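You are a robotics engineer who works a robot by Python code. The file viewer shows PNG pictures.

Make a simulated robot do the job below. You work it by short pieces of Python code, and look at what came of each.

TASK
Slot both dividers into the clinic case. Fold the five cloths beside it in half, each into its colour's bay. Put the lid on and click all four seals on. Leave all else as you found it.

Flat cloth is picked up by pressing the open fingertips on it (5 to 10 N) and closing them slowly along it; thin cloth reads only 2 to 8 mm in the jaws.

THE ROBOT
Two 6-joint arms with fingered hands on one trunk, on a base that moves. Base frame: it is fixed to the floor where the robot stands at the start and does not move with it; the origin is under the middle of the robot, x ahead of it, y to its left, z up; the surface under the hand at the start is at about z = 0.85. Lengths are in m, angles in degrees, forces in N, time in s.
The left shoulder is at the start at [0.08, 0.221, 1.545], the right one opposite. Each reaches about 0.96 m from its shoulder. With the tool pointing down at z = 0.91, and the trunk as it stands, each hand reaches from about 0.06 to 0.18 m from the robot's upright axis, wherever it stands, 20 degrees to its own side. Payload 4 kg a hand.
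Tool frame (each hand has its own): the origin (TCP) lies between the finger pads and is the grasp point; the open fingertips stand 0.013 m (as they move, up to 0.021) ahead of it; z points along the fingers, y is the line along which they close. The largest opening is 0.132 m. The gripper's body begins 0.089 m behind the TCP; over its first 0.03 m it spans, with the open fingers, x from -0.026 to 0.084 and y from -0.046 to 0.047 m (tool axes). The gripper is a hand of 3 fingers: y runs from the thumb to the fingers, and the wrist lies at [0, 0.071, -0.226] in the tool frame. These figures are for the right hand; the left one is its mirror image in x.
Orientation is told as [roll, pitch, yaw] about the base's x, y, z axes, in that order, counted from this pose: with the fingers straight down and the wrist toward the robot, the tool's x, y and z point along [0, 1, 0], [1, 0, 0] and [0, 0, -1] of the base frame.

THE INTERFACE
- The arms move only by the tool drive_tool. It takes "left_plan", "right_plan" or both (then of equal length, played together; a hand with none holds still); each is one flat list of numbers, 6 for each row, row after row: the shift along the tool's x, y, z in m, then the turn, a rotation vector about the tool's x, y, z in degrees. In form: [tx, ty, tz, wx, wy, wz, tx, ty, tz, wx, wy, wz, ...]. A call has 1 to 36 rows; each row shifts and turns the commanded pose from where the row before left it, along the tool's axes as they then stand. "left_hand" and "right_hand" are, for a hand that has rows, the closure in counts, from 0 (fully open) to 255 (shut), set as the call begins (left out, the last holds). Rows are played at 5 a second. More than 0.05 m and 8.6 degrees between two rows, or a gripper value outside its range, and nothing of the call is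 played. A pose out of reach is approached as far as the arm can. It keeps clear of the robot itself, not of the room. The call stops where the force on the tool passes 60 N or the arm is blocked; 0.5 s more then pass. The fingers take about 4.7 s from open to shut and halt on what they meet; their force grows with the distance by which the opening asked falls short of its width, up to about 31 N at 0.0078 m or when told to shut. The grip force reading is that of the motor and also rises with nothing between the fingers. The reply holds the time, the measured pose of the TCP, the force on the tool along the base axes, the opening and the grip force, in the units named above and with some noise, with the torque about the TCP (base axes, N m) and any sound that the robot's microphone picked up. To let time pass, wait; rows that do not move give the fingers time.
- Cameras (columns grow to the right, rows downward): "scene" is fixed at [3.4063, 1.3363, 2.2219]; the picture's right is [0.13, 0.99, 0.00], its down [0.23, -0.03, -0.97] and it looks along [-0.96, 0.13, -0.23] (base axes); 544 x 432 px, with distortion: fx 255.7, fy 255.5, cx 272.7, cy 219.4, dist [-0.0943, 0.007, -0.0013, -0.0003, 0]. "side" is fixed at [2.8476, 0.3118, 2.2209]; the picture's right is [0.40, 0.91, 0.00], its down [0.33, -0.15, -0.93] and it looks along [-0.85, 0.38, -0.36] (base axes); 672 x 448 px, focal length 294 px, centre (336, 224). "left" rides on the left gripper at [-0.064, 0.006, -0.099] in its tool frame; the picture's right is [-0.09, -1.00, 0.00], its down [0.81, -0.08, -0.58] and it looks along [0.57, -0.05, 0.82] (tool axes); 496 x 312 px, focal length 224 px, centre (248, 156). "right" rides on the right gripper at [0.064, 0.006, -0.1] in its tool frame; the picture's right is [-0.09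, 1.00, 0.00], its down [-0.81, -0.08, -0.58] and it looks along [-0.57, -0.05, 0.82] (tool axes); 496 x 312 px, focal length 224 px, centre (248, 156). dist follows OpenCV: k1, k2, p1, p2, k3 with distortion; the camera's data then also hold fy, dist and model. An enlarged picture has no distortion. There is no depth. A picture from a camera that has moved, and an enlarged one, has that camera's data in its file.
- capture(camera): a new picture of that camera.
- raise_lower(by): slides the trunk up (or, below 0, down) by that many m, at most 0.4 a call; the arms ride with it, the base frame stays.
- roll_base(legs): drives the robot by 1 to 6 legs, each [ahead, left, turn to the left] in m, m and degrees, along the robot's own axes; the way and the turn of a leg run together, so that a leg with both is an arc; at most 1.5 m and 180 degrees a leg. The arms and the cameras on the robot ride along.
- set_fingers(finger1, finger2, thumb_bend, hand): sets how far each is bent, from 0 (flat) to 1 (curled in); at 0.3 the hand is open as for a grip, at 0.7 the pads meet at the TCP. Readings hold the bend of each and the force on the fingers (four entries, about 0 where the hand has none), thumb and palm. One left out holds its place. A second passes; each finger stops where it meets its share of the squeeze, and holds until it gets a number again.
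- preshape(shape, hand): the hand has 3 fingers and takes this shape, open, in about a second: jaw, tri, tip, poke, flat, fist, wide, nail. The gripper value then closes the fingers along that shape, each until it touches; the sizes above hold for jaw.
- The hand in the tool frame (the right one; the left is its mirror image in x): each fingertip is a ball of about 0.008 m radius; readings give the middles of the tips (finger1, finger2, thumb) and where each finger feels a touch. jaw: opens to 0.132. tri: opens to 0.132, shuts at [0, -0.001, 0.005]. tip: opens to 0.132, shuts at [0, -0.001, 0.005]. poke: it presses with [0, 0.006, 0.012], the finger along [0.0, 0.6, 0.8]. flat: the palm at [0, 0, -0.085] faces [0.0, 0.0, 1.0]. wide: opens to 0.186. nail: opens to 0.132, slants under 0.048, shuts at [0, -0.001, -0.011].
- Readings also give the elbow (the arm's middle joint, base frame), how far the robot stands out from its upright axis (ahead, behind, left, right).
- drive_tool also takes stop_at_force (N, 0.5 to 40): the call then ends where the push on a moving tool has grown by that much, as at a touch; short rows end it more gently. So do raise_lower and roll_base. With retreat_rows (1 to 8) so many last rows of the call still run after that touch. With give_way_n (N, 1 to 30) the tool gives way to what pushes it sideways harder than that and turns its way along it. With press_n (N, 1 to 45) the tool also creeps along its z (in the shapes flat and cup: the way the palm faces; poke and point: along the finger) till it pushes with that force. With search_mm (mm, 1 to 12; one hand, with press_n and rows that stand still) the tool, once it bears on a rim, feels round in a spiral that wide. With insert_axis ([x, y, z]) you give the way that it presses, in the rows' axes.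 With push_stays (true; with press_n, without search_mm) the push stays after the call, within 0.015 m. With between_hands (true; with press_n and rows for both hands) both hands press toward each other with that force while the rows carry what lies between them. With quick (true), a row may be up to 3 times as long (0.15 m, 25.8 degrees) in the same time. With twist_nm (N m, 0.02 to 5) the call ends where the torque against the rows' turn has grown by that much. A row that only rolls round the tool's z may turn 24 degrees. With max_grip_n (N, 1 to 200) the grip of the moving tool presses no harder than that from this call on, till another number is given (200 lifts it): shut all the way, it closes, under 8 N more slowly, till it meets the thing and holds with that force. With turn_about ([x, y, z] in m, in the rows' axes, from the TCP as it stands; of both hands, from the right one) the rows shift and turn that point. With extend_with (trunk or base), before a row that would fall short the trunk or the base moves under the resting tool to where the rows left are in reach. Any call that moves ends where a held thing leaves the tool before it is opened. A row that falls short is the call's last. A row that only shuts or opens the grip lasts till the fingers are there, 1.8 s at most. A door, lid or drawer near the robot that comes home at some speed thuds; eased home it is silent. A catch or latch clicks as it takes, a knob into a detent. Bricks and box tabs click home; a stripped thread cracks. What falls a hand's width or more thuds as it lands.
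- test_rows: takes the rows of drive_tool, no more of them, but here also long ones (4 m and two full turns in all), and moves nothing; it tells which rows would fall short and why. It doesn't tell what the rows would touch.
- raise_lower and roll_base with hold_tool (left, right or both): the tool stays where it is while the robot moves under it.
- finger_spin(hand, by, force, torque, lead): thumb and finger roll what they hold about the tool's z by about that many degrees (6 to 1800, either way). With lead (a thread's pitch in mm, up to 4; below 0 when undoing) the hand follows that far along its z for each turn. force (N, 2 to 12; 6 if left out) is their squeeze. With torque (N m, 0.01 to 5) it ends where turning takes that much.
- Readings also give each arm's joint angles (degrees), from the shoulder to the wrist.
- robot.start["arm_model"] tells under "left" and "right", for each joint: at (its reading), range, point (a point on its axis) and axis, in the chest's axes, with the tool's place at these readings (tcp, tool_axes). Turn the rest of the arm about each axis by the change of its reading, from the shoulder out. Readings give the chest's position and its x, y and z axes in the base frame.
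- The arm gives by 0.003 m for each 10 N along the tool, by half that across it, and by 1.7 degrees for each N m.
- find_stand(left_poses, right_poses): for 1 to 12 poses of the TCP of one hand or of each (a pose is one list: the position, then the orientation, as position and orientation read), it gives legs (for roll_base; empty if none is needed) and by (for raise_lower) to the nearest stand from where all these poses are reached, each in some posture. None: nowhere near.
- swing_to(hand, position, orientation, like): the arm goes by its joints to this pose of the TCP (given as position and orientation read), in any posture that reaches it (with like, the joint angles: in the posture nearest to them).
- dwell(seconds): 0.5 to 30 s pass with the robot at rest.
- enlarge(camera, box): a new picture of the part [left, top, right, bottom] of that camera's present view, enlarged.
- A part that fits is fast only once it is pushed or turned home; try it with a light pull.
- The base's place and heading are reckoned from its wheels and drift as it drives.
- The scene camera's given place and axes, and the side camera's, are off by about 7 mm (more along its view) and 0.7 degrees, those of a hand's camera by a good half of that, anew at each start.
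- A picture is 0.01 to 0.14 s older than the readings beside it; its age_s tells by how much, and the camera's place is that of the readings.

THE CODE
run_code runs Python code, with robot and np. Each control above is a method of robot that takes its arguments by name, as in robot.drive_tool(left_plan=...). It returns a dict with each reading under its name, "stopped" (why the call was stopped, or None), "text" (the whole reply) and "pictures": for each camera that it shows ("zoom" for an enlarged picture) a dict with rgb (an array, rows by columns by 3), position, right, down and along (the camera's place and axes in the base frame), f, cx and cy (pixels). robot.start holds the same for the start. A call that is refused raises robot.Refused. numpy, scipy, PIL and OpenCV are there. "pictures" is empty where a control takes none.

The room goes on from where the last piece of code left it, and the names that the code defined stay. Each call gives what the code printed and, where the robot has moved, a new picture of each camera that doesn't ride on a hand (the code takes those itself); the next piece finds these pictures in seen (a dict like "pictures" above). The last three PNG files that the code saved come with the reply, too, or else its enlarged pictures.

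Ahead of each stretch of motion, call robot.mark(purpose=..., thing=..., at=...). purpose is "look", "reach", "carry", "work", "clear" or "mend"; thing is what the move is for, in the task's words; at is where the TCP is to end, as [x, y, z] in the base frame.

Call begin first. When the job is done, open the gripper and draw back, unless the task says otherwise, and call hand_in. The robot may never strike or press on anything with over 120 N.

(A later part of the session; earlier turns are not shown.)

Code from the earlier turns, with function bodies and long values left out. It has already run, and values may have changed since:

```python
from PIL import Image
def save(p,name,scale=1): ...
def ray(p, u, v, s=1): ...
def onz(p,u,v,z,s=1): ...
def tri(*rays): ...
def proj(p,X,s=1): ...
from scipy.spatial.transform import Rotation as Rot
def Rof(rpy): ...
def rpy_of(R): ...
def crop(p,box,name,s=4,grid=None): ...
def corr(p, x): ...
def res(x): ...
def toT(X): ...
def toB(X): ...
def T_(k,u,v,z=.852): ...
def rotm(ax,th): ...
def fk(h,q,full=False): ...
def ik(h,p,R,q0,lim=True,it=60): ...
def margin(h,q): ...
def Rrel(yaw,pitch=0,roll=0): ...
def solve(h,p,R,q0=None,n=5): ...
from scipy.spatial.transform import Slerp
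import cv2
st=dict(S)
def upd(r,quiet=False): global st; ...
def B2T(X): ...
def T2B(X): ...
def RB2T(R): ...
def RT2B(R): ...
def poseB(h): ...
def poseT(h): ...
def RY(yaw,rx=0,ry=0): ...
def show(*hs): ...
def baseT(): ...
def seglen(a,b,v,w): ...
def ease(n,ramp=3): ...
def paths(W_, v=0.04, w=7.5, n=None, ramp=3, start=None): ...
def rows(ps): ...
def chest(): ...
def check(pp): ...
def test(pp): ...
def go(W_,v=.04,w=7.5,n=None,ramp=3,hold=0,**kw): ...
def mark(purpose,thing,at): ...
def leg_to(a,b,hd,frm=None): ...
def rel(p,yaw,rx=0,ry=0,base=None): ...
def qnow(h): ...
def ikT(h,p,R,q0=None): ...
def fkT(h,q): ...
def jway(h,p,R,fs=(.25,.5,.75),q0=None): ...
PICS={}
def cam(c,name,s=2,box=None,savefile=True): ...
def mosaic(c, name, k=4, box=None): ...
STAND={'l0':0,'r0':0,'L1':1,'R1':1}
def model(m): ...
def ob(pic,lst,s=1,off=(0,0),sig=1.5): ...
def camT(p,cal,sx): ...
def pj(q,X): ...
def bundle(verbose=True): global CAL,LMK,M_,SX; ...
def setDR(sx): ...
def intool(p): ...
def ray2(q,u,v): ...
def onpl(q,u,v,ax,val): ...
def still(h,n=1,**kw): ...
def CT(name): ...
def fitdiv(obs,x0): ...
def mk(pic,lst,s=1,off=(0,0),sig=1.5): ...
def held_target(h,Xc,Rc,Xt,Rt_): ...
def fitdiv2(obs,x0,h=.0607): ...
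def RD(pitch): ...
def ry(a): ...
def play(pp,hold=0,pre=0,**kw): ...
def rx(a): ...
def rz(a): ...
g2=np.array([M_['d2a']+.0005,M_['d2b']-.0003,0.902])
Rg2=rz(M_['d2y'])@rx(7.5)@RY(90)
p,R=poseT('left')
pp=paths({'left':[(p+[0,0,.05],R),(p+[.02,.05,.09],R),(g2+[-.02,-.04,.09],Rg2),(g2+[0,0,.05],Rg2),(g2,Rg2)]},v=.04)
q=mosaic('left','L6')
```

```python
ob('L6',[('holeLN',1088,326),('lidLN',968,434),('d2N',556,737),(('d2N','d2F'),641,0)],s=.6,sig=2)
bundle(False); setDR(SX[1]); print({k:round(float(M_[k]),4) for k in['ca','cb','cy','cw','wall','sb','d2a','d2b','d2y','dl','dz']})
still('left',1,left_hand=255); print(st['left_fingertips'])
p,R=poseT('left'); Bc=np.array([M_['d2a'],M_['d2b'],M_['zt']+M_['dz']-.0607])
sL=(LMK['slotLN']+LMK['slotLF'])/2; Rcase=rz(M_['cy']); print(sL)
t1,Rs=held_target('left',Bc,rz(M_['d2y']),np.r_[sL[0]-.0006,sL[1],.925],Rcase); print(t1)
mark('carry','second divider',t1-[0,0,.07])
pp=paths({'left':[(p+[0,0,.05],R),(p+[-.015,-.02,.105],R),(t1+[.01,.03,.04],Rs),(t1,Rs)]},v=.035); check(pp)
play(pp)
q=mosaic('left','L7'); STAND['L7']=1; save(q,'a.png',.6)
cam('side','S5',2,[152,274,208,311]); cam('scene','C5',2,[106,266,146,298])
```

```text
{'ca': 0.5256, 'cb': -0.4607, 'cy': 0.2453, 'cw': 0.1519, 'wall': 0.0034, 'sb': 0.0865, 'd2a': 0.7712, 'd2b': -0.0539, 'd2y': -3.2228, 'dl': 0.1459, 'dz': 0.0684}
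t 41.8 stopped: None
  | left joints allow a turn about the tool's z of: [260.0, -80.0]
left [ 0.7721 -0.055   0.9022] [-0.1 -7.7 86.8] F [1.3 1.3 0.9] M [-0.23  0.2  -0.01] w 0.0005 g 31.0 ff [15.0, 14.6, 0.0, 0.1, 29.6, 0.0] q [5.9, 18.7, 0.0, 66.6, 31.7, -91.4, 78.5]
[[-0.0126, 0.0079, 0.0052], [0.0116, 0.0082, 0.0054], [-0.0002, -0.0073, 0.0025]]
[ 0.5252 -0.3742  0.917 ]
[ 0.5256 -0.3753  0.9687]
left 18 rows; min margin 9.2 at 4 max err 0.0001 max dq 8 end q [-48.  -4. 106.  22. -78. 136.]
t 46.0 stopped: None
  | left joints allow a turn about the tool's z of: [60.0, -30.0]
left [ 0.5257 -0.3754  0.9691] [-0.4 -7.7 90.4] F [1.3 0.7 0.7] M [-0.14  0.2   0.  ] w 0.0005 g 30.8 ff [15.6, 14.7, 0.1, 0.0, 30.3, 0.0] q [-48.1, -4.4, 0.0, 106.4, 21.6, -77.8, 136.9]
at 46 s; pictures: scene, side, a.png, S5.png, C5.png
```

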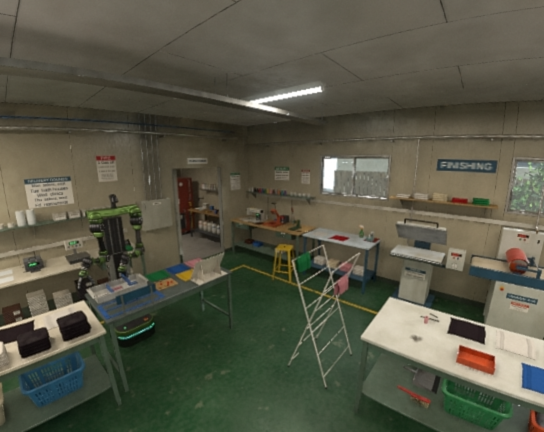

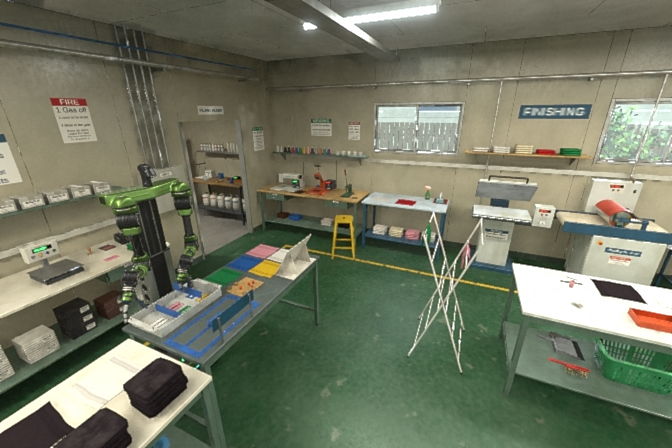

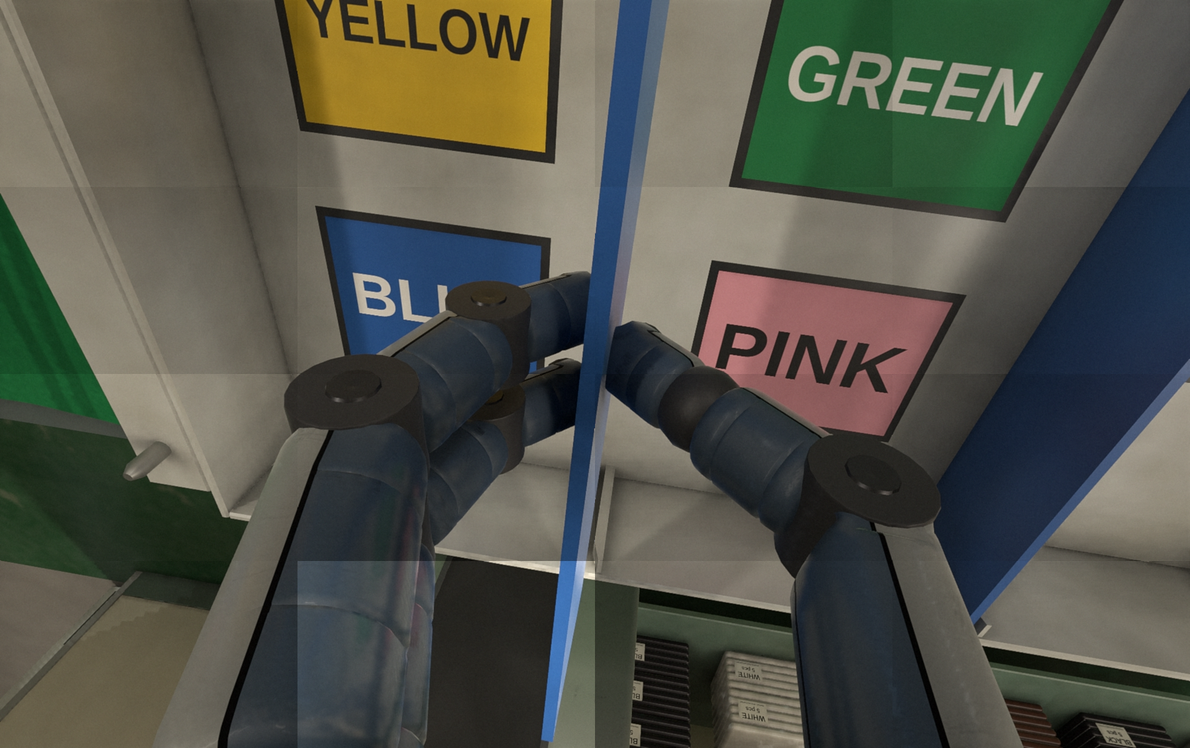

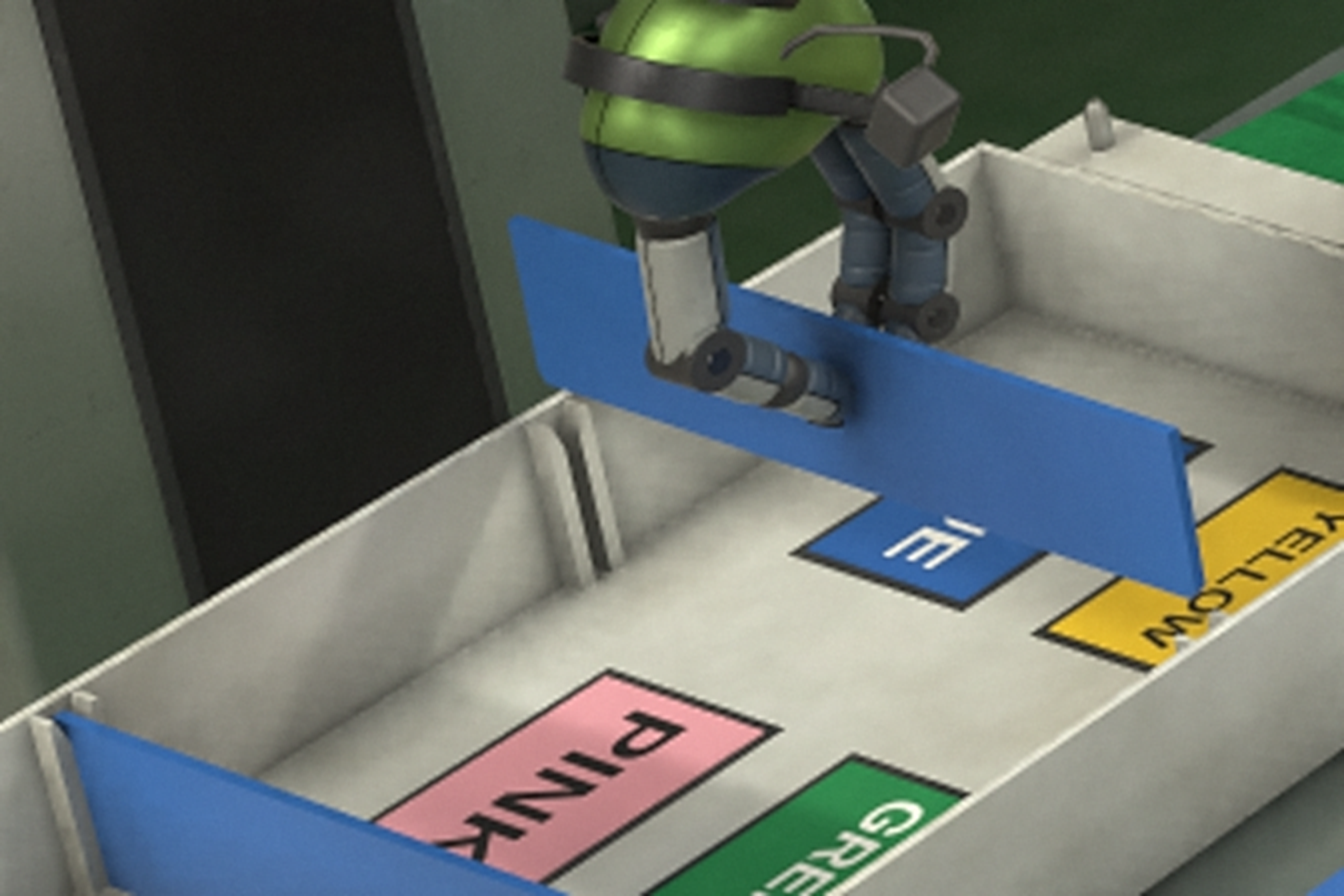

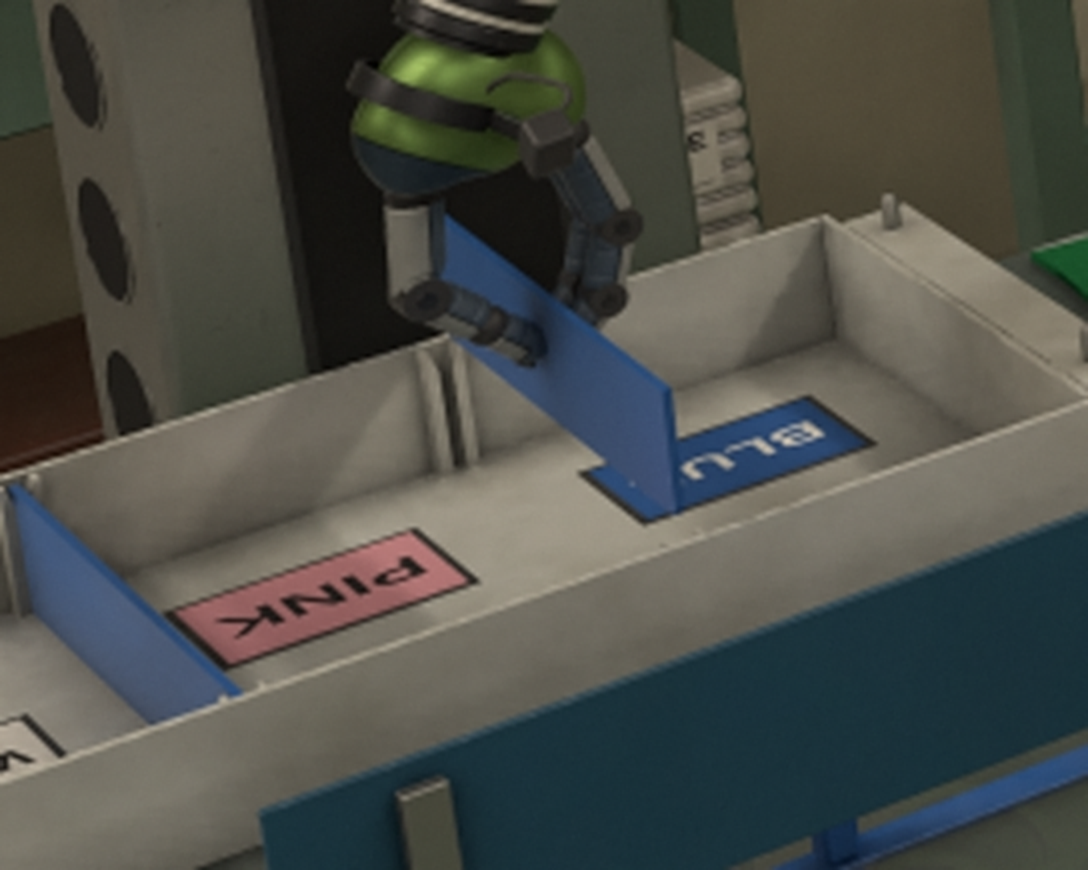

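```python
Image.fromarray(PICS['L7']['rgb'][700:1248,700:1300]).resize((1200,1096),Image.BICUBIC).save('a.png')
o=mk('L7',[('TN',547,740),(('TN','TF'),635,0),(('BNr','BFr'),668,0)],.6,sig=1.)
o+=mk('S5',[('TN',518,218),('TF',1173,428),(('BNr','BFr'),580,395),(('BNr','BFr'),1170,590),(('TF','BF'),1197,580)],2,sig=4)+mk('C5',[('TF',667,386),('BF',675,514)],2,sig=3)
x,L=fitdiv2(o,np.r_[poseT('left')[0]+[0,0,.017],0,0,0]); print(LMK['slotLN'],LMK['slotLF'])
q=CT('L7'); print('pin',onpl(q,128/.6,476/.6,2,LMK['pinLN'][2]),LMK['pinLN'])
```

```text
[ 0.5246 -0.3733  0.9875 -1.093  -0.2258 -0.4215] [-0.1 -0.  -0.4 -0.  -0.  -0.4 -0.8 -0.1 -0.6 -0.2 -0.1 -0.4  0.4 -0.2 -0.1  2.3 -0. ]
TN [ 0.3787 -0.3722  0.9869]
TF [ 0.6705 -0.3743  0.9881]
BN [ 0.3789 -0.3733  0.9262]
BF [ 0.6707 -0.3755  0.9274]
[ 0.3768 -0.3748  0.917 ] [ 0.6737 -0.3736  0.917 ]
pin [ 0.4138 -0.183   0.9338] [ 0.4143 -0.1857  0.9338]
at 46 s; pictures: a.png
```

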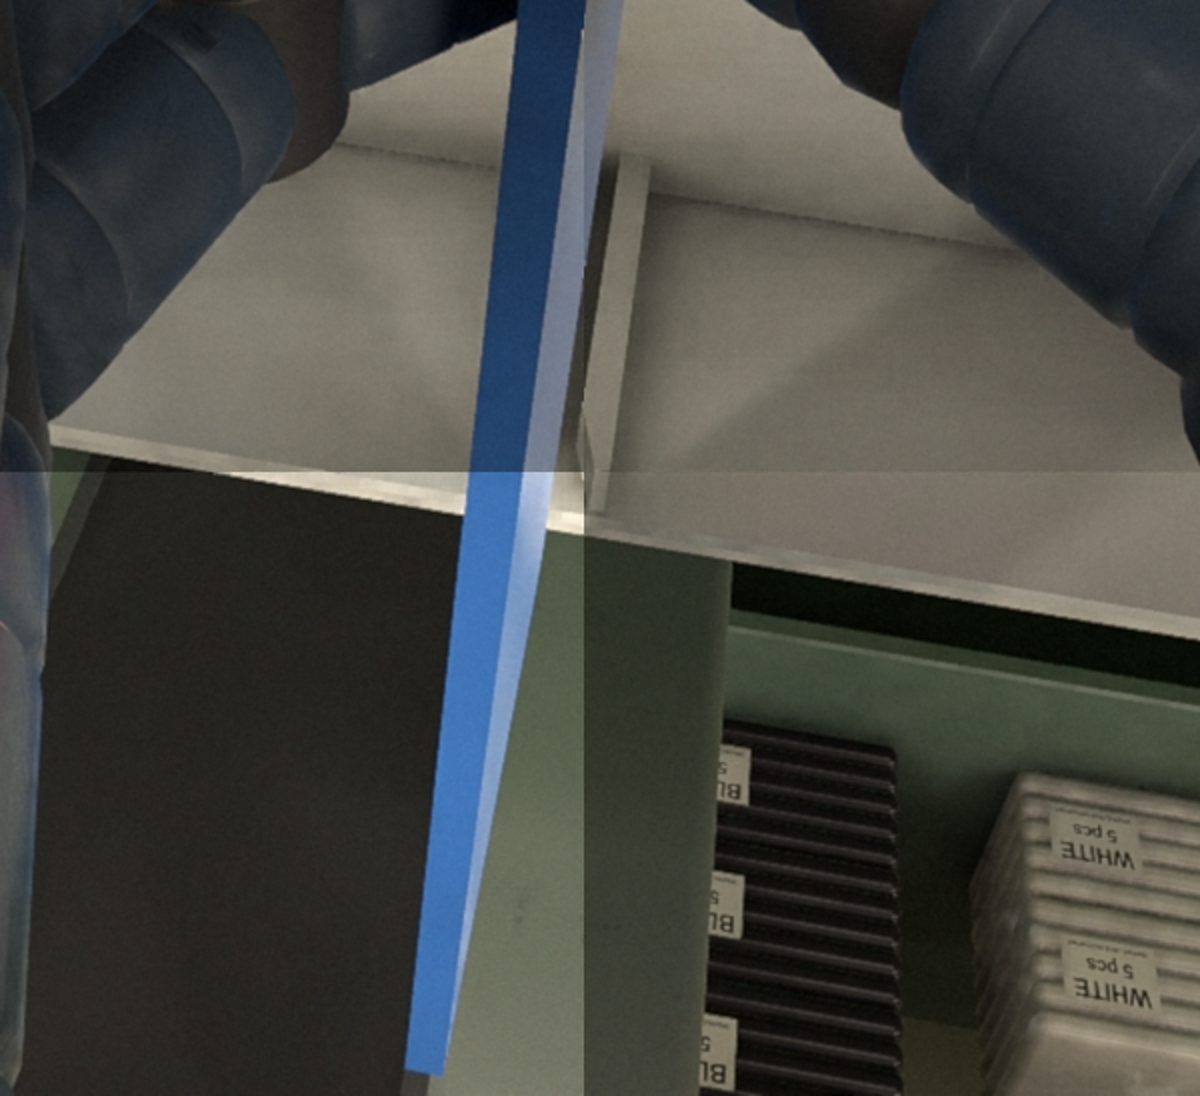

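```python
q=CT('L7'); f=lambda u,v,z=.917: onpl(q,700+u/2-.25,700+v/2-.25,2,z)
print('outer',f(585,535),f(100,453),f(1190,637),'inner',f(585,514),f(100,432),f(1190,612),'rib',f(597,512,.9155),'rib floor',f(622,154,.854),f(651,158,.854))
q=CT('L3'); print('L3 outer',f(600,507),'inner',f(600,487),'rib',f(445,470,.9155),f(460,118,.854),f(492,120,.854),f(527,122,.854))
```

```text
outer [ 0.3739 -0.381   0.917 ] [ 0.3736 -0.3118  0.917 ] [ 0.3743 -0.4646  0.917 ] inner [ 0.3785 -0.3806  0.917 ] [ 0.3783 -0.3121  0.917 ] [ 0.3797 -0.4631  0.917 ] rib [ 0.3773 -0.3822  0.9155] rib floor [ 0.3863 -0.378   0.854 ] [ 0.3864 -0.3828  0.854 ]
L3 outer [ 0.374  -0.5622  0.917 ] inner [ 0.3785 -0.5618  0.917 ] rib [ 0.3783 -0.5402  0.9155] [ 0.3865 -0.5384  0.854 ] [ 0.3865 -0.5437  0.854 ] [ 0.3866 -0.5494  0.854 ]
at 46 s; pictures: none, as the robot has not moved
```

```python
Rc=Rot.from_euler('xyz',x[3:6],degrees=True).as_matrix(); Bc=(L['BN']+L['BF'])/2
pa,Ra=held_target('left',Bc,Rc,np.array([Bc[0]+.0003,-.3745,.922]),Rcase); print(pa,rpy_of(Ra))
mark('carry','second divider',pa-[0,0,.068])
pp=paths({'left':[(pa,Ra),(pa-[0,0,.028],Ra)]},v=.004,w=1,ramp=1); check(pp)
r=play(pp,stop_at_force=4)
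cam('side','S5',2,[152,274,208,311]);
```

```text
[ 0.5262 -0.3763  0.9642] [-0.1873 -8.796  91.0326]
left 9 rows; min margin 34.6 at 1 max err 0.0001 max dq 1 end q [-48.  -3. 100.  21. -73. 136.]
t 48.9 stopped: None
  | left joints allow a turn about the tool's z of: [70.0, -30.0]
left [ 0.5253 -0.3758  0.936 ] [ 0.  -8.8 90.9] F [1.  1.  0.5] M [-0.19  0.16 -0.01] w 0.0005 g 31.4 ff [15.3, 15.1, 0.0, 0.0, 30.4, 0.0] q [-48.6, -3.9, 0.0, 100.6, 21.2, -73.4, 136.2]
at 49 s; pictures: scene, side, S5.png
```

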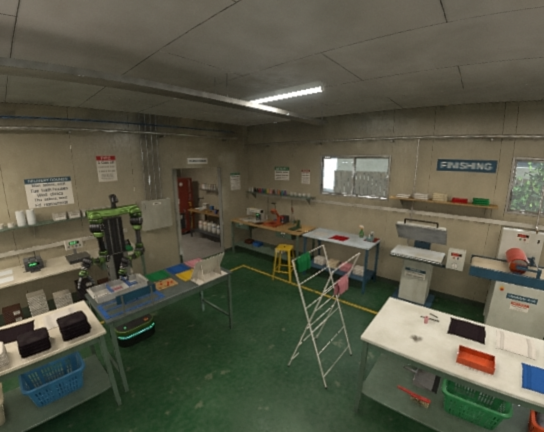

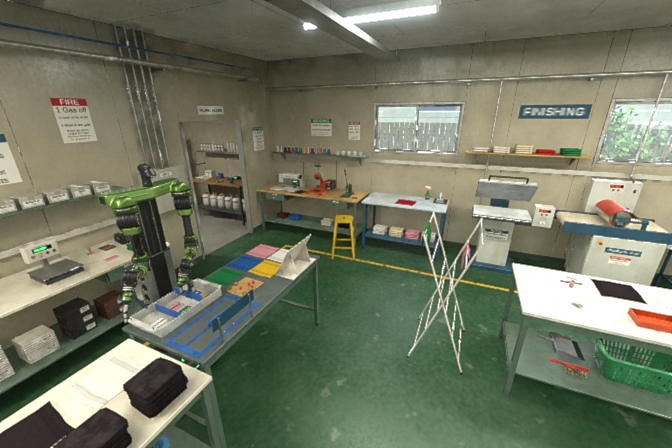

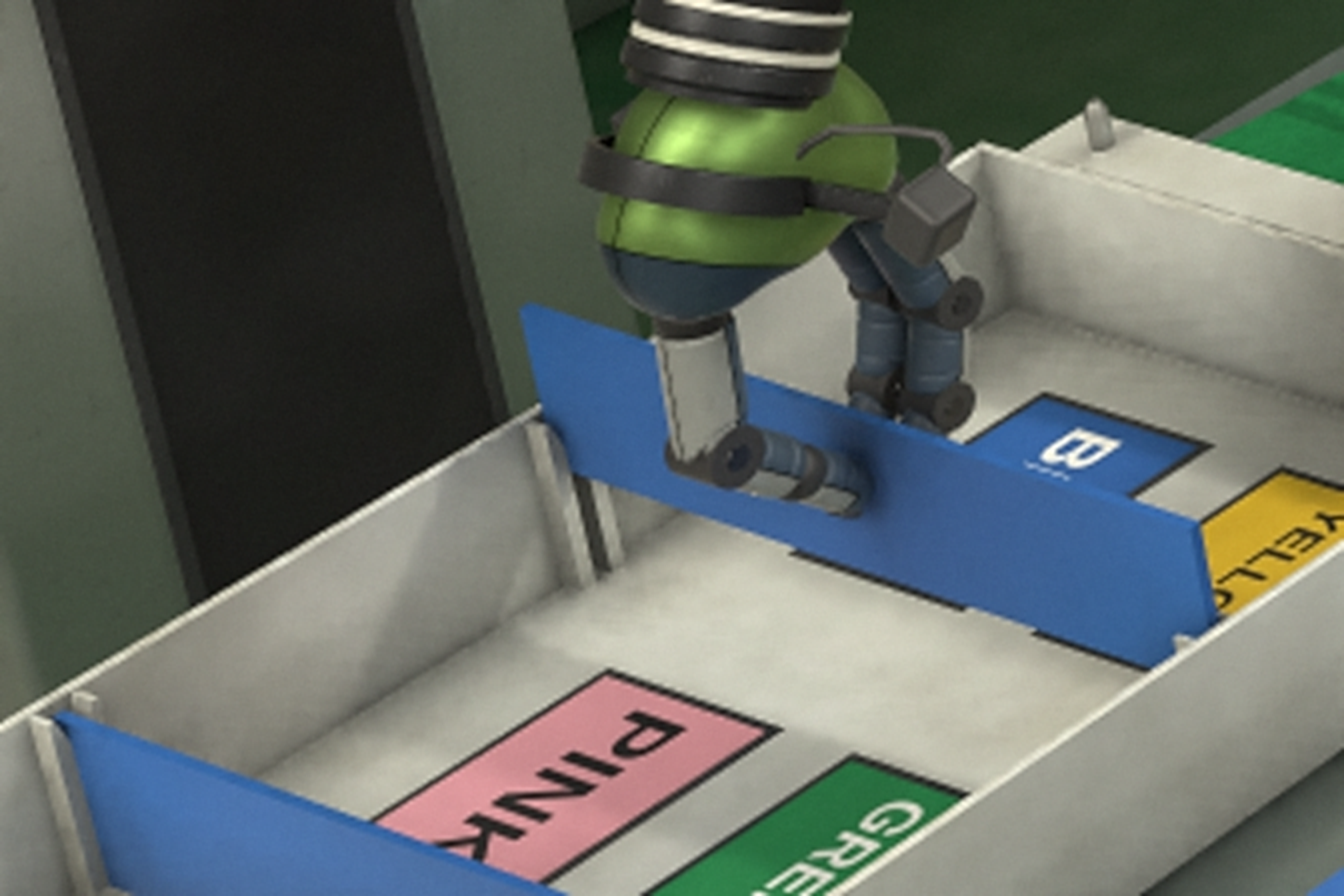

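```python
p,R=poseT('left'); mark('work','second divider',p-[0,0,.042])
r=go({'left':[(p+[.0003,0,-.048],R)]},v=.004,ramp=1,stop_at_force=12)
cam('side','S5',2,[152,274,208,311]);
```

```text
t 52.3 stopped: stopped in row 13 (left hand): the force on the tool changed by as much as was asked; the commanded pose now lies on the row's line, as far along as the tool got
  | left joints allow a turn about the tool's z of: [80.0, -30.0]
  | stopped in row 13 (left hand): the force on the tool changed by as much as was asked; the commanded pose now lies on the row's line, as far along as the tool got
left [ 0.5259 -0.3762  0.8949] [ 0.  -8.8 90.9] F [-0.1  1.9  2. ] M [-0.19  0.13  0.  ] w 0.001 g 30.8 ff [16.6, 15.8, 0.0, 0.0, 31.6, 0.0] q [-48.5, -3.5, 0.0, 93.3, 22.1, -67.1, 133.5]
at 52 s; pictures: scene, side, S5.png
```

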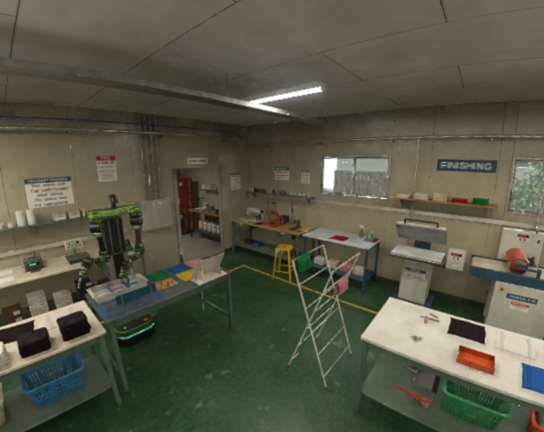

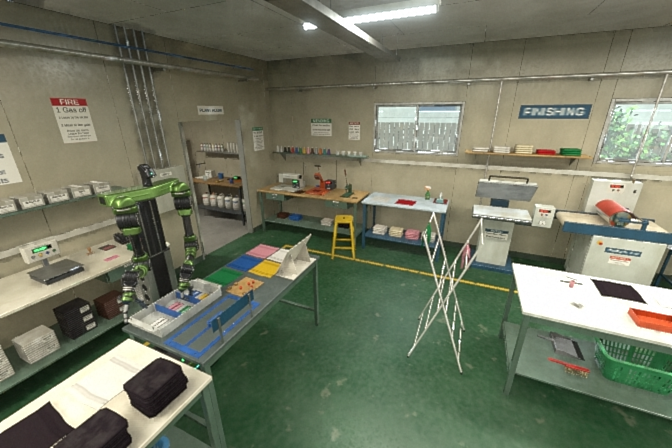

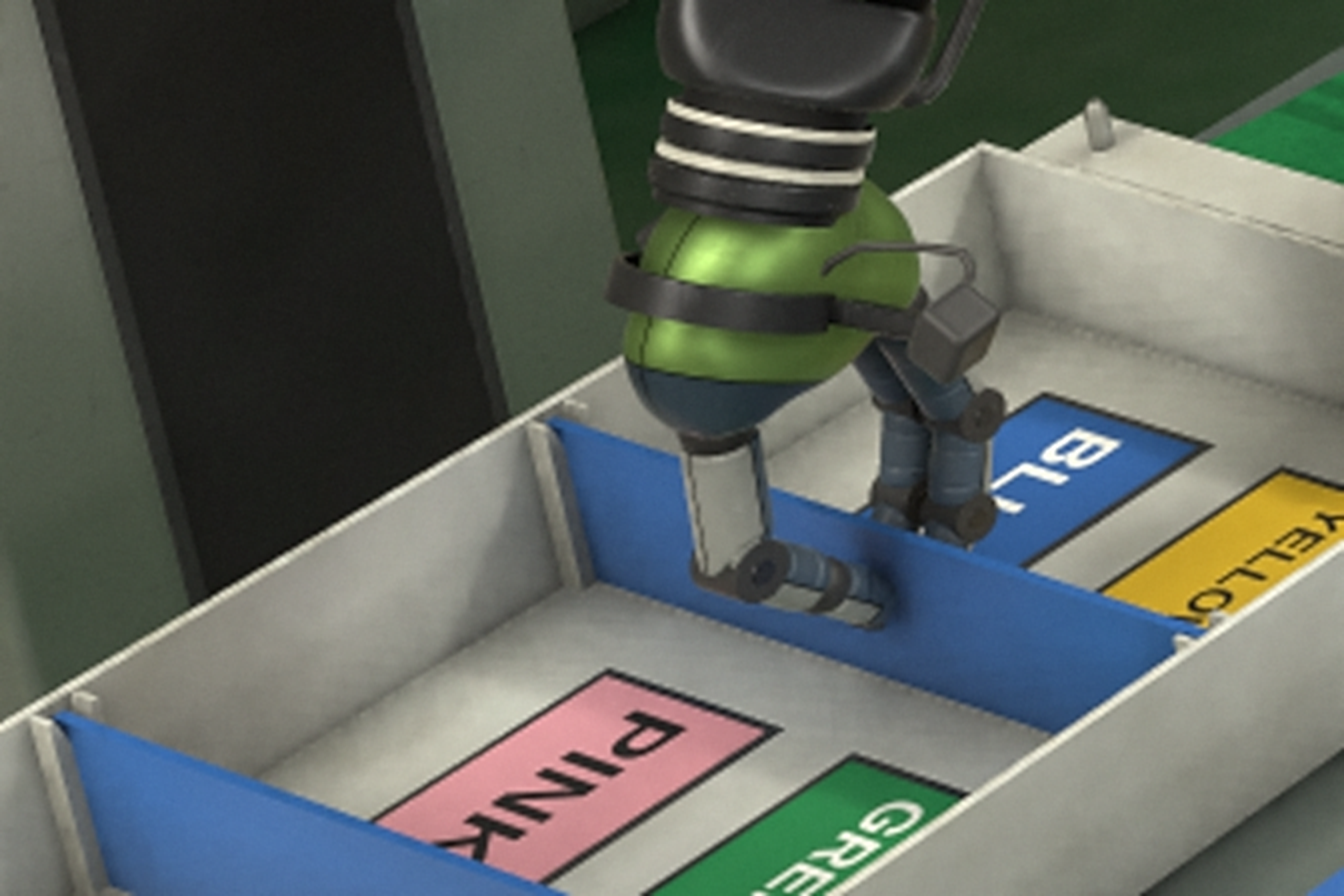

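```python
card=np.array([[.894,.225,.852],[.894,.644,.852],[1.04,.225,1.11],[1.04,.644,1.11]])
def camfrom(h,p,R):
    q=intool(PICS['R1' if h=='right' else 'L1']); q=dict(q); q['position']=p+R@q['position']
    for k in('right','down','along'): q[k]=R@q[k]
    return q
b0=baseT(); print(b0); b1=np.array([.2,.02,0.])
for (x_,y_,z_,yaw,ry_) in [(.48,-.3,1.06,120,-25),(.48,-.3,1.06,130,-30),(.5,-.25,1.06,125,-30),(.45,-.3,1.08,135,-25),(.5,-.3,1.06,140,-20)]:
    R_=rz(yaw-90)@ry(ry_)@RY(90)
    p,_=rel([x_,y_,z_],0); q,e=ikT('right',p,rz(b0[2])@R_)
    p1,_=rel([x_,y_,z_],0,base=b1)
    print((x_,y_,z_,yaw,ry_),q.round(),round(margin('right',q)),(pj(camfrom('right',p1,R_),card)/4).round().tolist())
```

```text
[ 0.2057 -0.3015  1.4942]
(0.48, -0.3, 1.06, 120, -25) [  13.  -12.  124.  -16.  -69. -124.] 23 [[386.0, 160.0], [470.0, 182.0], [369.0, 275.0], [459.0, 273.0]]
(0.48, -0.3, 1.06, 130, -30) [  20.  -13.  123.    0.  -62. -139.] 24 [[346.0, 154.0], [409.0, 178.0], [321.0, 256.0], [391.0, 253.0]]
(0.5, -0.25, 1.06, 125, -30) [   7.  -12.  123.  -14.  -64. -120.] 24 [[360.0, 142.0], [436.0, 168.0], [335.0, 256.0], [417.0, 252.0]]
(0.45, -0.3, 1.08, 135, -25) [  20.  -14.  129.    2.  -69. -146.] 18 [[320.0, 172.0], [380.0, 199.0], [295.0, 271.0], [363.0, 272.0]]
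(0.5, -0.3, 1.06, 140, -20) [  16.   -5.  119.   -1.  -70. -149.] 23 [[322.0, 193.0], [376.0, 223.0], [293.0, 302.0], [360.0, 303.0]]
at 52 s; pictures: none, as the robot has not moved
```

```python
p,R=poseT('left'); mark('clear','second divider',p+[0,0,.06])
still('left',1,left_hand=200)
p,R=poseT('left'); pl,Rl=rel([.34,.09,1.0],90)
pr,_=rel([.48,-.3,1.06],0); Rr=rz(b0[2])@rz(50)@ry(-25)@RY(90); p2,R2=poseT('right')
mid=Slerp([0,1],Rot.from_matrix([R2,Rr]))(.3).as_matrix()
mark('look','work card, on the way to the green cloth',pr)
pp=paths({'left':[(p+[0,0,.06],R),(pl,Rl)],'right':[(p2+(pr-p2)*.3,mid),(pr,Rr)]}); check(pp)
play(pp,left_hand=158)
mark('reach','green cloth',[.563,.02,1.0])
upd(robot.roll_base(legs=[leg_to(.2,.02,0)])); print(baseT()); show()
cam('right','r2'); cam('right','r3',2,[270,150,400,300])
```

```text
t 53.5 stopped: None
  | left joints allow a turn about the tool's z of: [80.0, -30.0]
left [ 0.5261 -0.3759  0.8944] [ 0.  -8.8 90.9] F [1.1 0.9 0.6] M [-0.18  0.17  0.  ] w 0.028 g 0.2 ff [0.0, 0.1, 0.1, 0.1, 0.1, 0.0] q [-48.5, -3.5, 0.0, 93.1, 22.2, -67.0, 133.3]
left 10 rows; min margin 21.8 at 9 max err 0.0001 max dq 9 end q [-13. -17. 121.  39. -93. 109.]
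right 10 rows; min margin 20.9 at 9 max err 0.0002 max dq 3 end q [  20.  -10.  122.    5.  -67. -151.]
t 56.2 stopped: None
  | left joints allow a turn about the tool's z of: [30.0, -50.0]
  | right joints allow a turn about the tool's z of: [70.0, -10.0]
left [ 0.5424 -0.2017  0.9993] [ 0.   0.1 91.3] F [1.3 1.2 1.1] M [-0.19  0.18 -0.05] w 0.0498 g 0.0 ff [0.0, 0.1, 0.0, 0.1, 0.0, 0.0] q [-12.7, -17.7, 0.0, 122.1, 39.0, -93.0, 108.8]
right [ 0.6931 -0.5883  1.0601] [-24.8   0.  141.6] F [ 0.1 -0.5 -0.3] M [ 0.07 -0.04  0.03] w 0.132 g 0.1 ff [0.0, 0.0, 0.0, 0.0, 0.0, 0.1] q [20.4, -10.1, 0.0, 122.7, 5.6, -66.9, -151.5]
t 58.5 stopped: None
[0.2014 0.0108 0.1942]
left [0.5391 0.1025 0.9994] [ 0.  -0.1 90.3] F [1.5 1.7 1. ] M [-0.28  0.23 -0.04] w 0.0498 g 0.2 ff [0.0, 0.0, 0.1, 0.0, 0.1, 0.0] q [-12.8, -17.6, 0.0, 122.1, 39.0, -93.0, 108.9]
right [ 0.682  -0.2873  1.0597] [-24.9  -0.1 140.5] F [ 0.3 -0.3 -0.5] M [ 0.04 -0.    0.01] w 0.132 g 0.0 ff [0.0, 0.0, 0.0, 0.1, 0.0, 0.0] q [20.4, -10.1, 0.0, 122.7, 5.6, -66.9, -151.5]
at 59 s; pictures: scene, side, r2.png, r3.png
```

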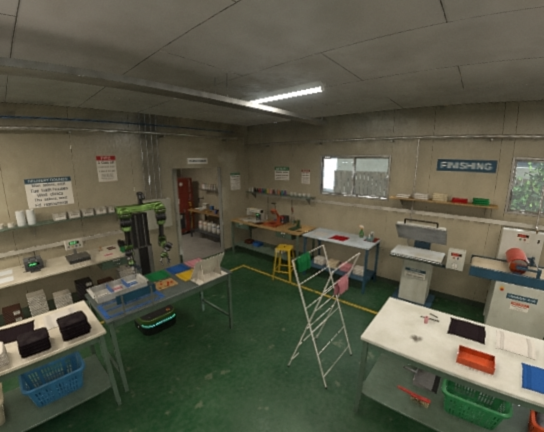

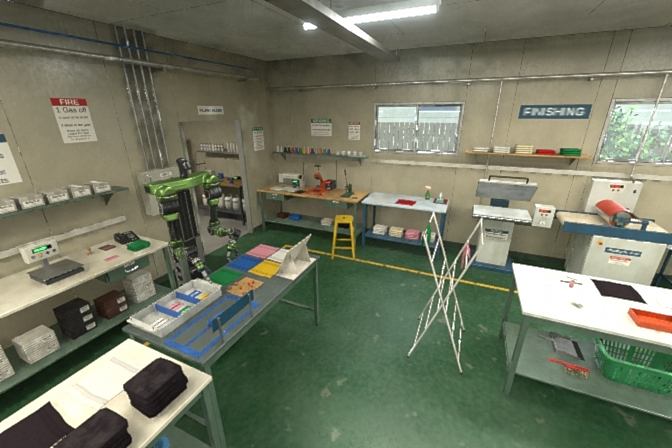

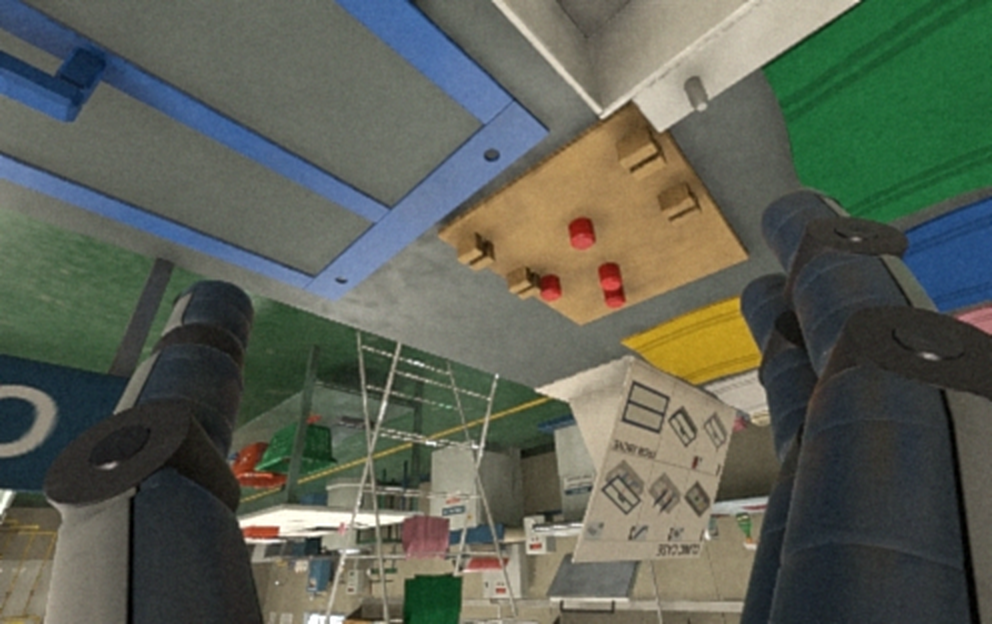

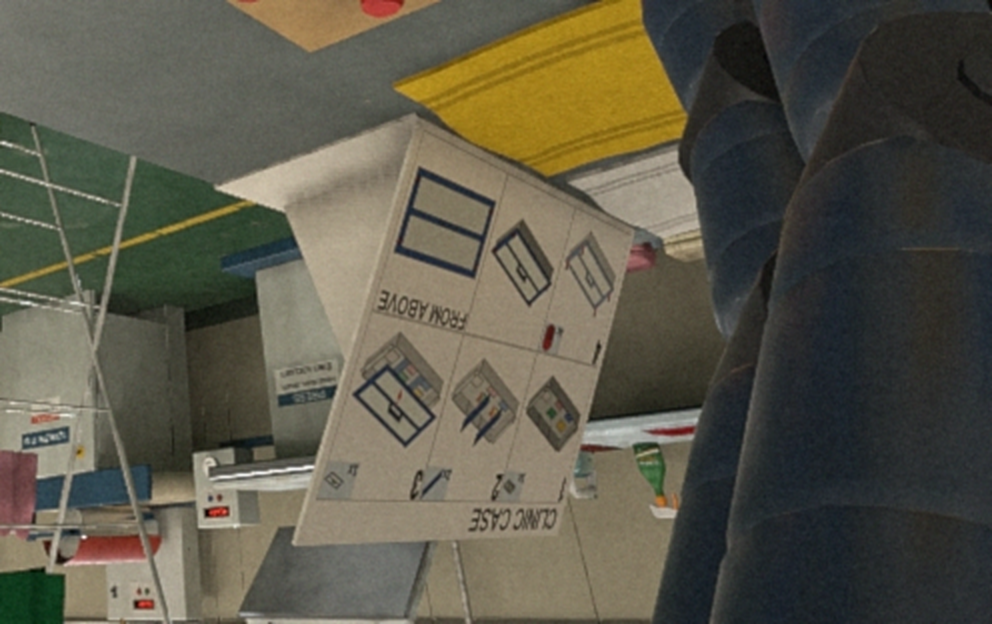

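```python
q=mosaic('right','R4',k=6,box=(280,170,380,290))
src=np.float32([[(700/2-280)*6,(559/2-170)*6],[(574/2-280)*6,(562/2-170)*6],[(631/2-280)*6,(355/2-170)*6],[(738/2-280)*6,(410/2-170)*6]])
Hm=cv2.getPerspectiveTransform(src,np.float32([[20,20],[1180,20],[1180,820],[20,820]]))
Image.fromarray(cv2.warpPerspective(q['rgb'],Hm,(1200,840),flags=cv2.INTER_CUBIC)).save('a.png')
q=mosaic('right','R5',box=(124,0,372,156)); save(q,'b.png')
cam('left','l2');
```

```text
at 59 s; pictures: a.png, b.png, l2.png
```

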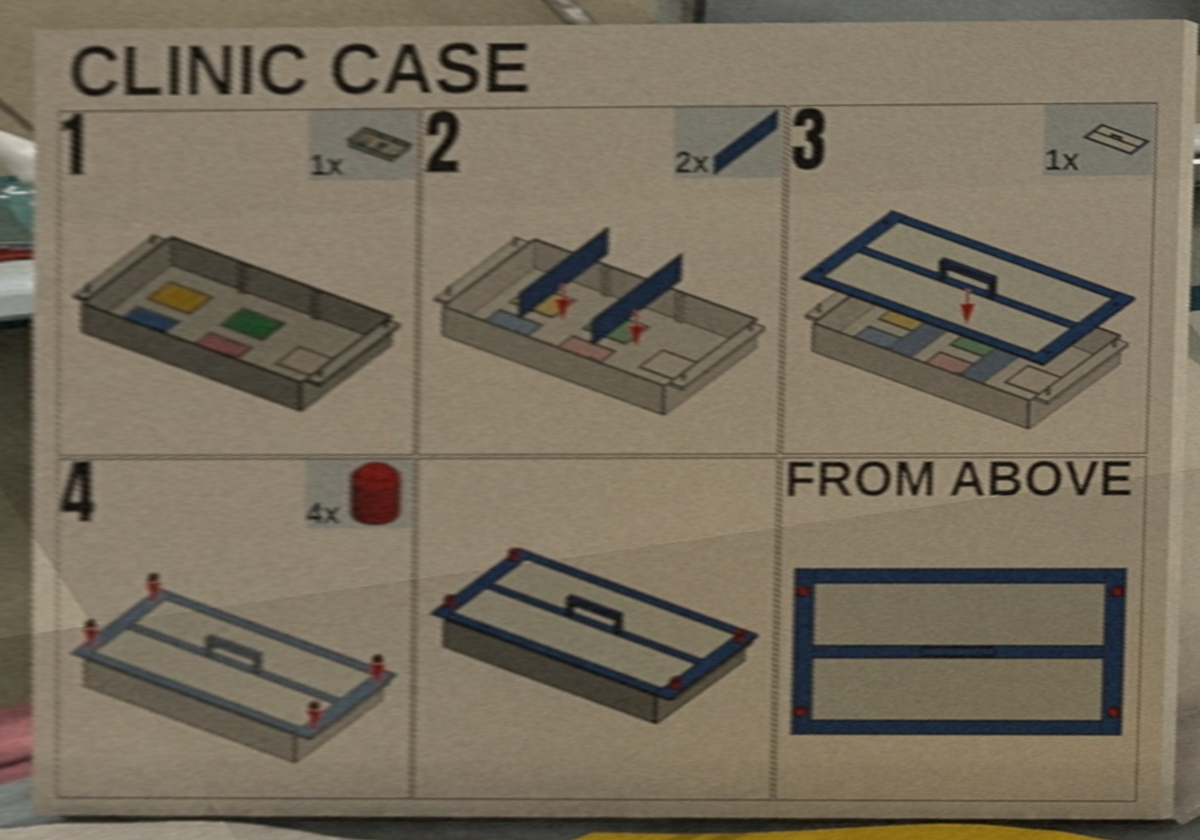

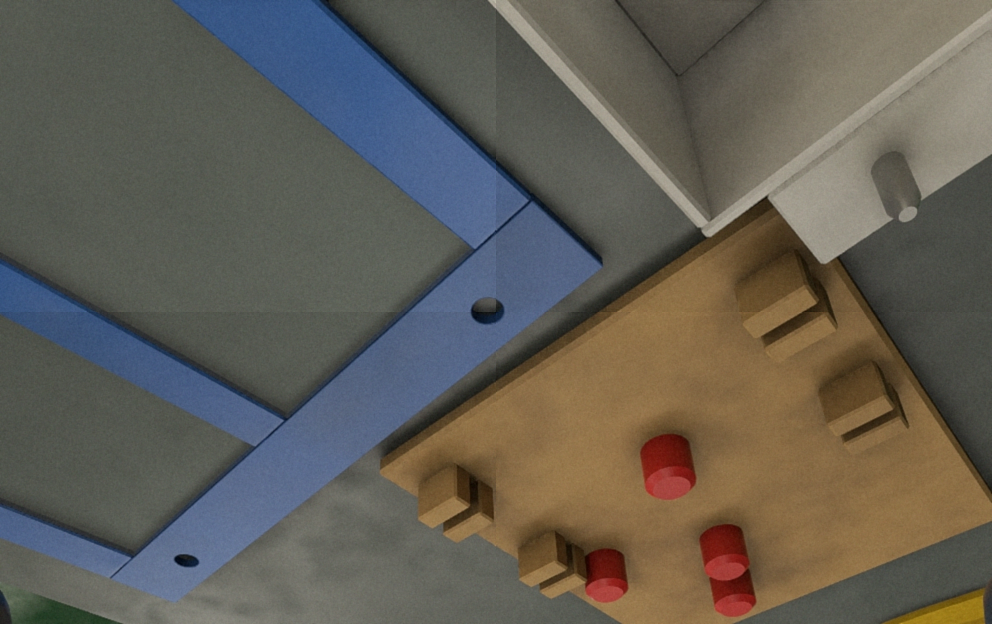

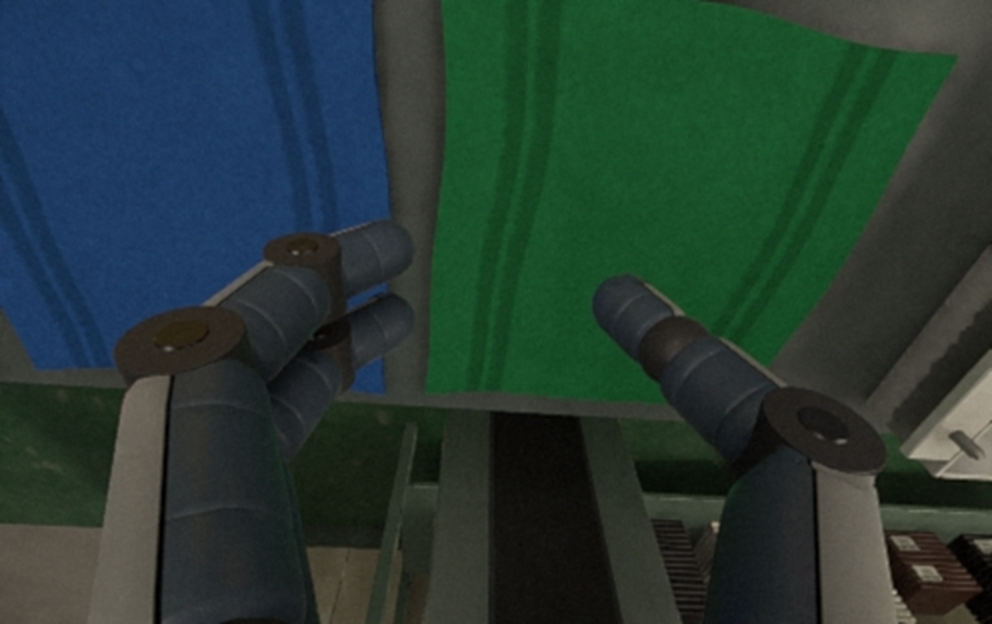

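```python
STAND.update(R5=2,l2=2)
ob('R5',[('holeLN',487,310),('holeLF',186,560),('lidLN',603,264),('pinLF',908,213),('flLF',825,263),('ctLF',707,236)],sig=2)
ob('l2',[('pinLN',978,456)],s=2,sig=3)
bundle(); setDR(SX[2]); print(baseT())
q=CT('l2'); f=lambda u,v,z=.855: onpl(q,u/2-.25,v/2-.25,2,z)[:2]
print('L',[f(*x) for x in[(442,0),(443,130),(432,260),(427,393)]]); print('R',[f(*x) for x in[(956,55),(905,150),(860,240),(775,358)]]); print(f(660,400),f(740,10))
q=CT('R5'); print([onpl(q,u,v,2,.877) for u,v in[(670,487),(727,568),(735,604),(607,591)]])
```

```text
side [0.0039 0.0016 0.0066] [0.1584 0.1975 0.4913]
scene [-0.0044  0.0027  0.0053] [0.7041 0.7061 0.3228]
left [-0.0029 -0.0017 -0.0026] [0.4221 0.1959 0.4403]
right [ 0.0017 -0.0017  0.0041] [ 0.0654 -0.2701 -0.1275]
{'zt': 0.851, 'ca': 0.526, 'cb': -0.4608, 'cy': 0.2379, 'cw': 0.1518, 'cl': 0.2603, 'ch': 0.0663, 'wall': 0.0034, 'pa': 0.11, 'pb': 0.2755, 'ph': 0.0833, 'sb': 0.0864, 'fh': 0.0652, 'fa': 0.1347, 'fb': 0.291, 'la': 0.8808, 'lb': -0.4603, 'ly': 0.1431, 'lw': 0.1515, 'll': 0.291, 'lh': 0.0031, 'd1a': 0.7676, 'd1b': -0.1237, 'd1y': -3.104, 'd2a': 0.7714, 'd2b': -0.0539, 'd2y': -3.2152, 'dl': 0.1459, 'dz': 0.0685}
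[[ 0.      0.      0.    ]
 [ 0.0018 -0.0034  0.0407]
 [ 0.0025  0.0019  0.0628]]
[('l0', 'lidLN', array([-0.6, -1.9])), ('L1', 'slotLF', array([ 2.4, -0.6])), ('L3', 'slotLN', array([-0.7,  2.3])), ('L3', ('flRN', 'flRF'), array([-6.2]))]
[0.2021 0.0155 0.2628]
L [array([0.6054, 0.14  ]), array([0.5499, 0.138 ]), array([0.4731, 0.1426]), array([0.3587, 0.1447])]
R [array([ 0.607 , -0.1054]), array([ 0.5628, -0.1082]), array([ 0.5104, -0.1135]), array([ 0.4162, -0.1041])]
[ 0.3673 -0.0343] [0.6145 0.005 ]
[array([ 0.7695, -0.0747,  0.877 ]), array([ 0.7871, -0.0002,  0.877 ]), array([0.803 , 0.0335, 0.877 ]), array([ 0.8412, -0.0278,  0.877 ])]
at 59 s; pictures: none, as the robot has not moved
```

```python
def spheres(h,p,R,w,q=None):
    sx=1 if h=='right' else -1; y=w/2+.008; k=.037+.15*w
    L=[(.012,y,.005,.009),(-.012,y,.005,.009),(0,-y,.004,.009),(.012,k,-.047,.013),(-.012,k,-.047,.013),(0,-k,-.047,.014),(0,0,-.11,.046),(0,.03,-.15,.045),(0,.071,-.226,.058),(.064*sx,.006,-.1,.023)]
    S_=[np.r_[p+R@np.array(l[:3]),l[3]] for l in L]
    if q is not None:
        c,C=chest(); pts=fk(h,q,True)[2]; P_=[B2T(c+C@x) for x in pts]
        for a,b in((P_[1],P_[2]),(P_[2],P_[4])):
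            for f in(.2,.4,.6,.8,1): S_.append(np.r_[a+(b-a)*f,.052])
    return np.array(S_)
BOX={'case':([.374,-.752,.85],[.678,-.17,.935]),'sign':([1.06,-.65,.85],[1.095,-.26,1.056]),'table':([.345,-.77,.75],[1.1,.715,.851]),'rack':([.675,-.15,.85],[.885,.085,.885]),'handle':([.87,-.535,.85],[.892,-.385,.9])}
def clear(pp,w={'left':.05,'right':.05},skip=()):
    c,C=chest(); Q={h:qnow(h) for h in('left','right')}; best={}
    n=len(next(iter(pp.values())))
    for i in range(1,n):
        Sp={}
        for h in Q:
            p,R=pp[h][i] if h in pp else poseT(h)
            Q[h],_=ik(h,C.T@(T2B(p)-c),C.T@RT2B(R),Q[h],lim=False); Sp[h]=spheres(h,p,R,w[h],Q[h])
            if h not in pp: continue
            s=Sp[h]
            for k,(lo,hi) in BOX.items():
                if k in skip: continue
                d=(np.linalg.norm(s[:,:3]-np.clip(s[:,:3],lo,hi),axis=1)-s[:,3]).min()
                if d<best.get((h,k),(9,))[0]: best[(h,k)]=(round(d,3),i)
            m=(s[:,1]>.17)&(s[:,1]<.7)&(s[:,2]<1.16)
            if m.any():
                d=((s[m,:3]-[.894,0,.852])@np.array([-.87,0,.493])-s[m,3]).min()
                if d<best.get((h,'card'),(9,))[0]: best[(h,'card')]=(round(d,3),i)
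        D=np.linalg.norm(Sp['left'][:,None,:3]-Sp['right'][None,:,:3],axis=2)-Sp['left'][:,None,3]-Sp['right'][None,:,3]
        if D.min()<best.get('arms',(9,))[0]: best['arms']=(round(D.min(),3),i)
    print({k:(float(v[0]),v[1]) for k,v in best.items() if v[0]<.06})
gl=np.array([.566,.016,.872]); gr=np.array([.406,.0195,.872]); RL=RY(90); RR=RY(-90)
q0=qnow('right'); q1,e=ikT('right',gr+[0,-.03,.09],RR,np.array([40,-20,120,35,-90,120.])); print(q1,e)
wr=[fkT('right',q0+(q1-q0)*f) for f in(.2,.4,.6,.8)]+[(gr+[0,-.03,.09],RR),(gr+[0,0,.03],RR)]
for w_ in wr: print(w_[0],rpy_of(w_[1]).round())
p,R=poseT('left'); wl=[(p+(gl+[0,0,.03]-p)*f,RL) for f in(.05,.12,.25,.5,.8,1)]
pp=paths({'left':wl,'right':wr},v=.045,w=8.3); check(pp); clear(pp,{'left':.05,'right':.1})
```

```text
[-44.6771 -31.8451 124.9506  29.8597 -65.8122 129.342 ] 6.750011414303589e-07
[ 0.7055 -0.1323  1.0982] [-54. -34. 122.]
[ 0.7081 -0.0607  1.1229] [-48. -76.  87.]
[ 0.6728 -0.038   1.0848] [ 57. -55. -44.]
[ 0.57   -0.0245  1.0075] [ 37. -17. -64.]
[ 0.406  -0.0105  0.962 ] [  0.   0. -90.]
[0.406  0.0195 0.902 ] [  0.   0. -90.]
left 35 rows; min margin 21.7 at 0 max err 0.0002 max dq 2 end q [-28.  -8.  98.  37. -72. 111.]
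right 35 rows; min margin 18.3 at 29 max err 0.0002 max dq 11 end q [-51. -27. 112.  29. -56. 131.]
{('left', 'table'): (0.037, 35), ('right', 'table'): (0.037, 35), 'arms': (-0.009, 26)}
at 59 s; pictures: none, as the robot has not moved
```

```python
Rs_=[w_[1] for w_ in wr]
def blend(Ra,Rb,f): return Slerp([0,1],Rot.from_matrix([Ra,Rb]))(f).as_matrix()
Rw=[rz(100)@ry(-0)@RY(0,0,0)]*0+[Rof([-28,-22,95]),Rof([-10,-45,45]),Rof([12,-38,-15]),Rof([10,-12,-62]),RR,RR]
Pw=[[.665,-.25,1.06],[.63,-.20,1.06],[.56,-.15,1.04],[.465,-.08,1.0],gr+[0,-.01,.07],gr+[0,0,.025]]
wr=list(zip(np.array(Pw,float),Rw)); wl=[(p+(gl+[0,0,.025]-p)*f,RL) for f in(.1,.25,.45,.7,.88,1)]
pp=paths({'left':wl,'right':wr},v=.045,w=8.3); check(pp); clear(pp,{'left':.05,'right':.08})
```

```text
left 32 rows; min margin 21.8 at 0 max err 0.0001 max dq 2 end q [-28.  -8.  97.  37. -72. 111.]
right 32 rows; min margin 8.3 at 16 max err 0.0002 max dq 12 end q [-51. -27. 111.  29. -55. 130.]
{('left', 'table'): (0.032, 32), ('right', 'table'): (0.032, 32), 'arms': (0.026, 31)}
at 59 s; pictures: none, as the robot has not moved
```

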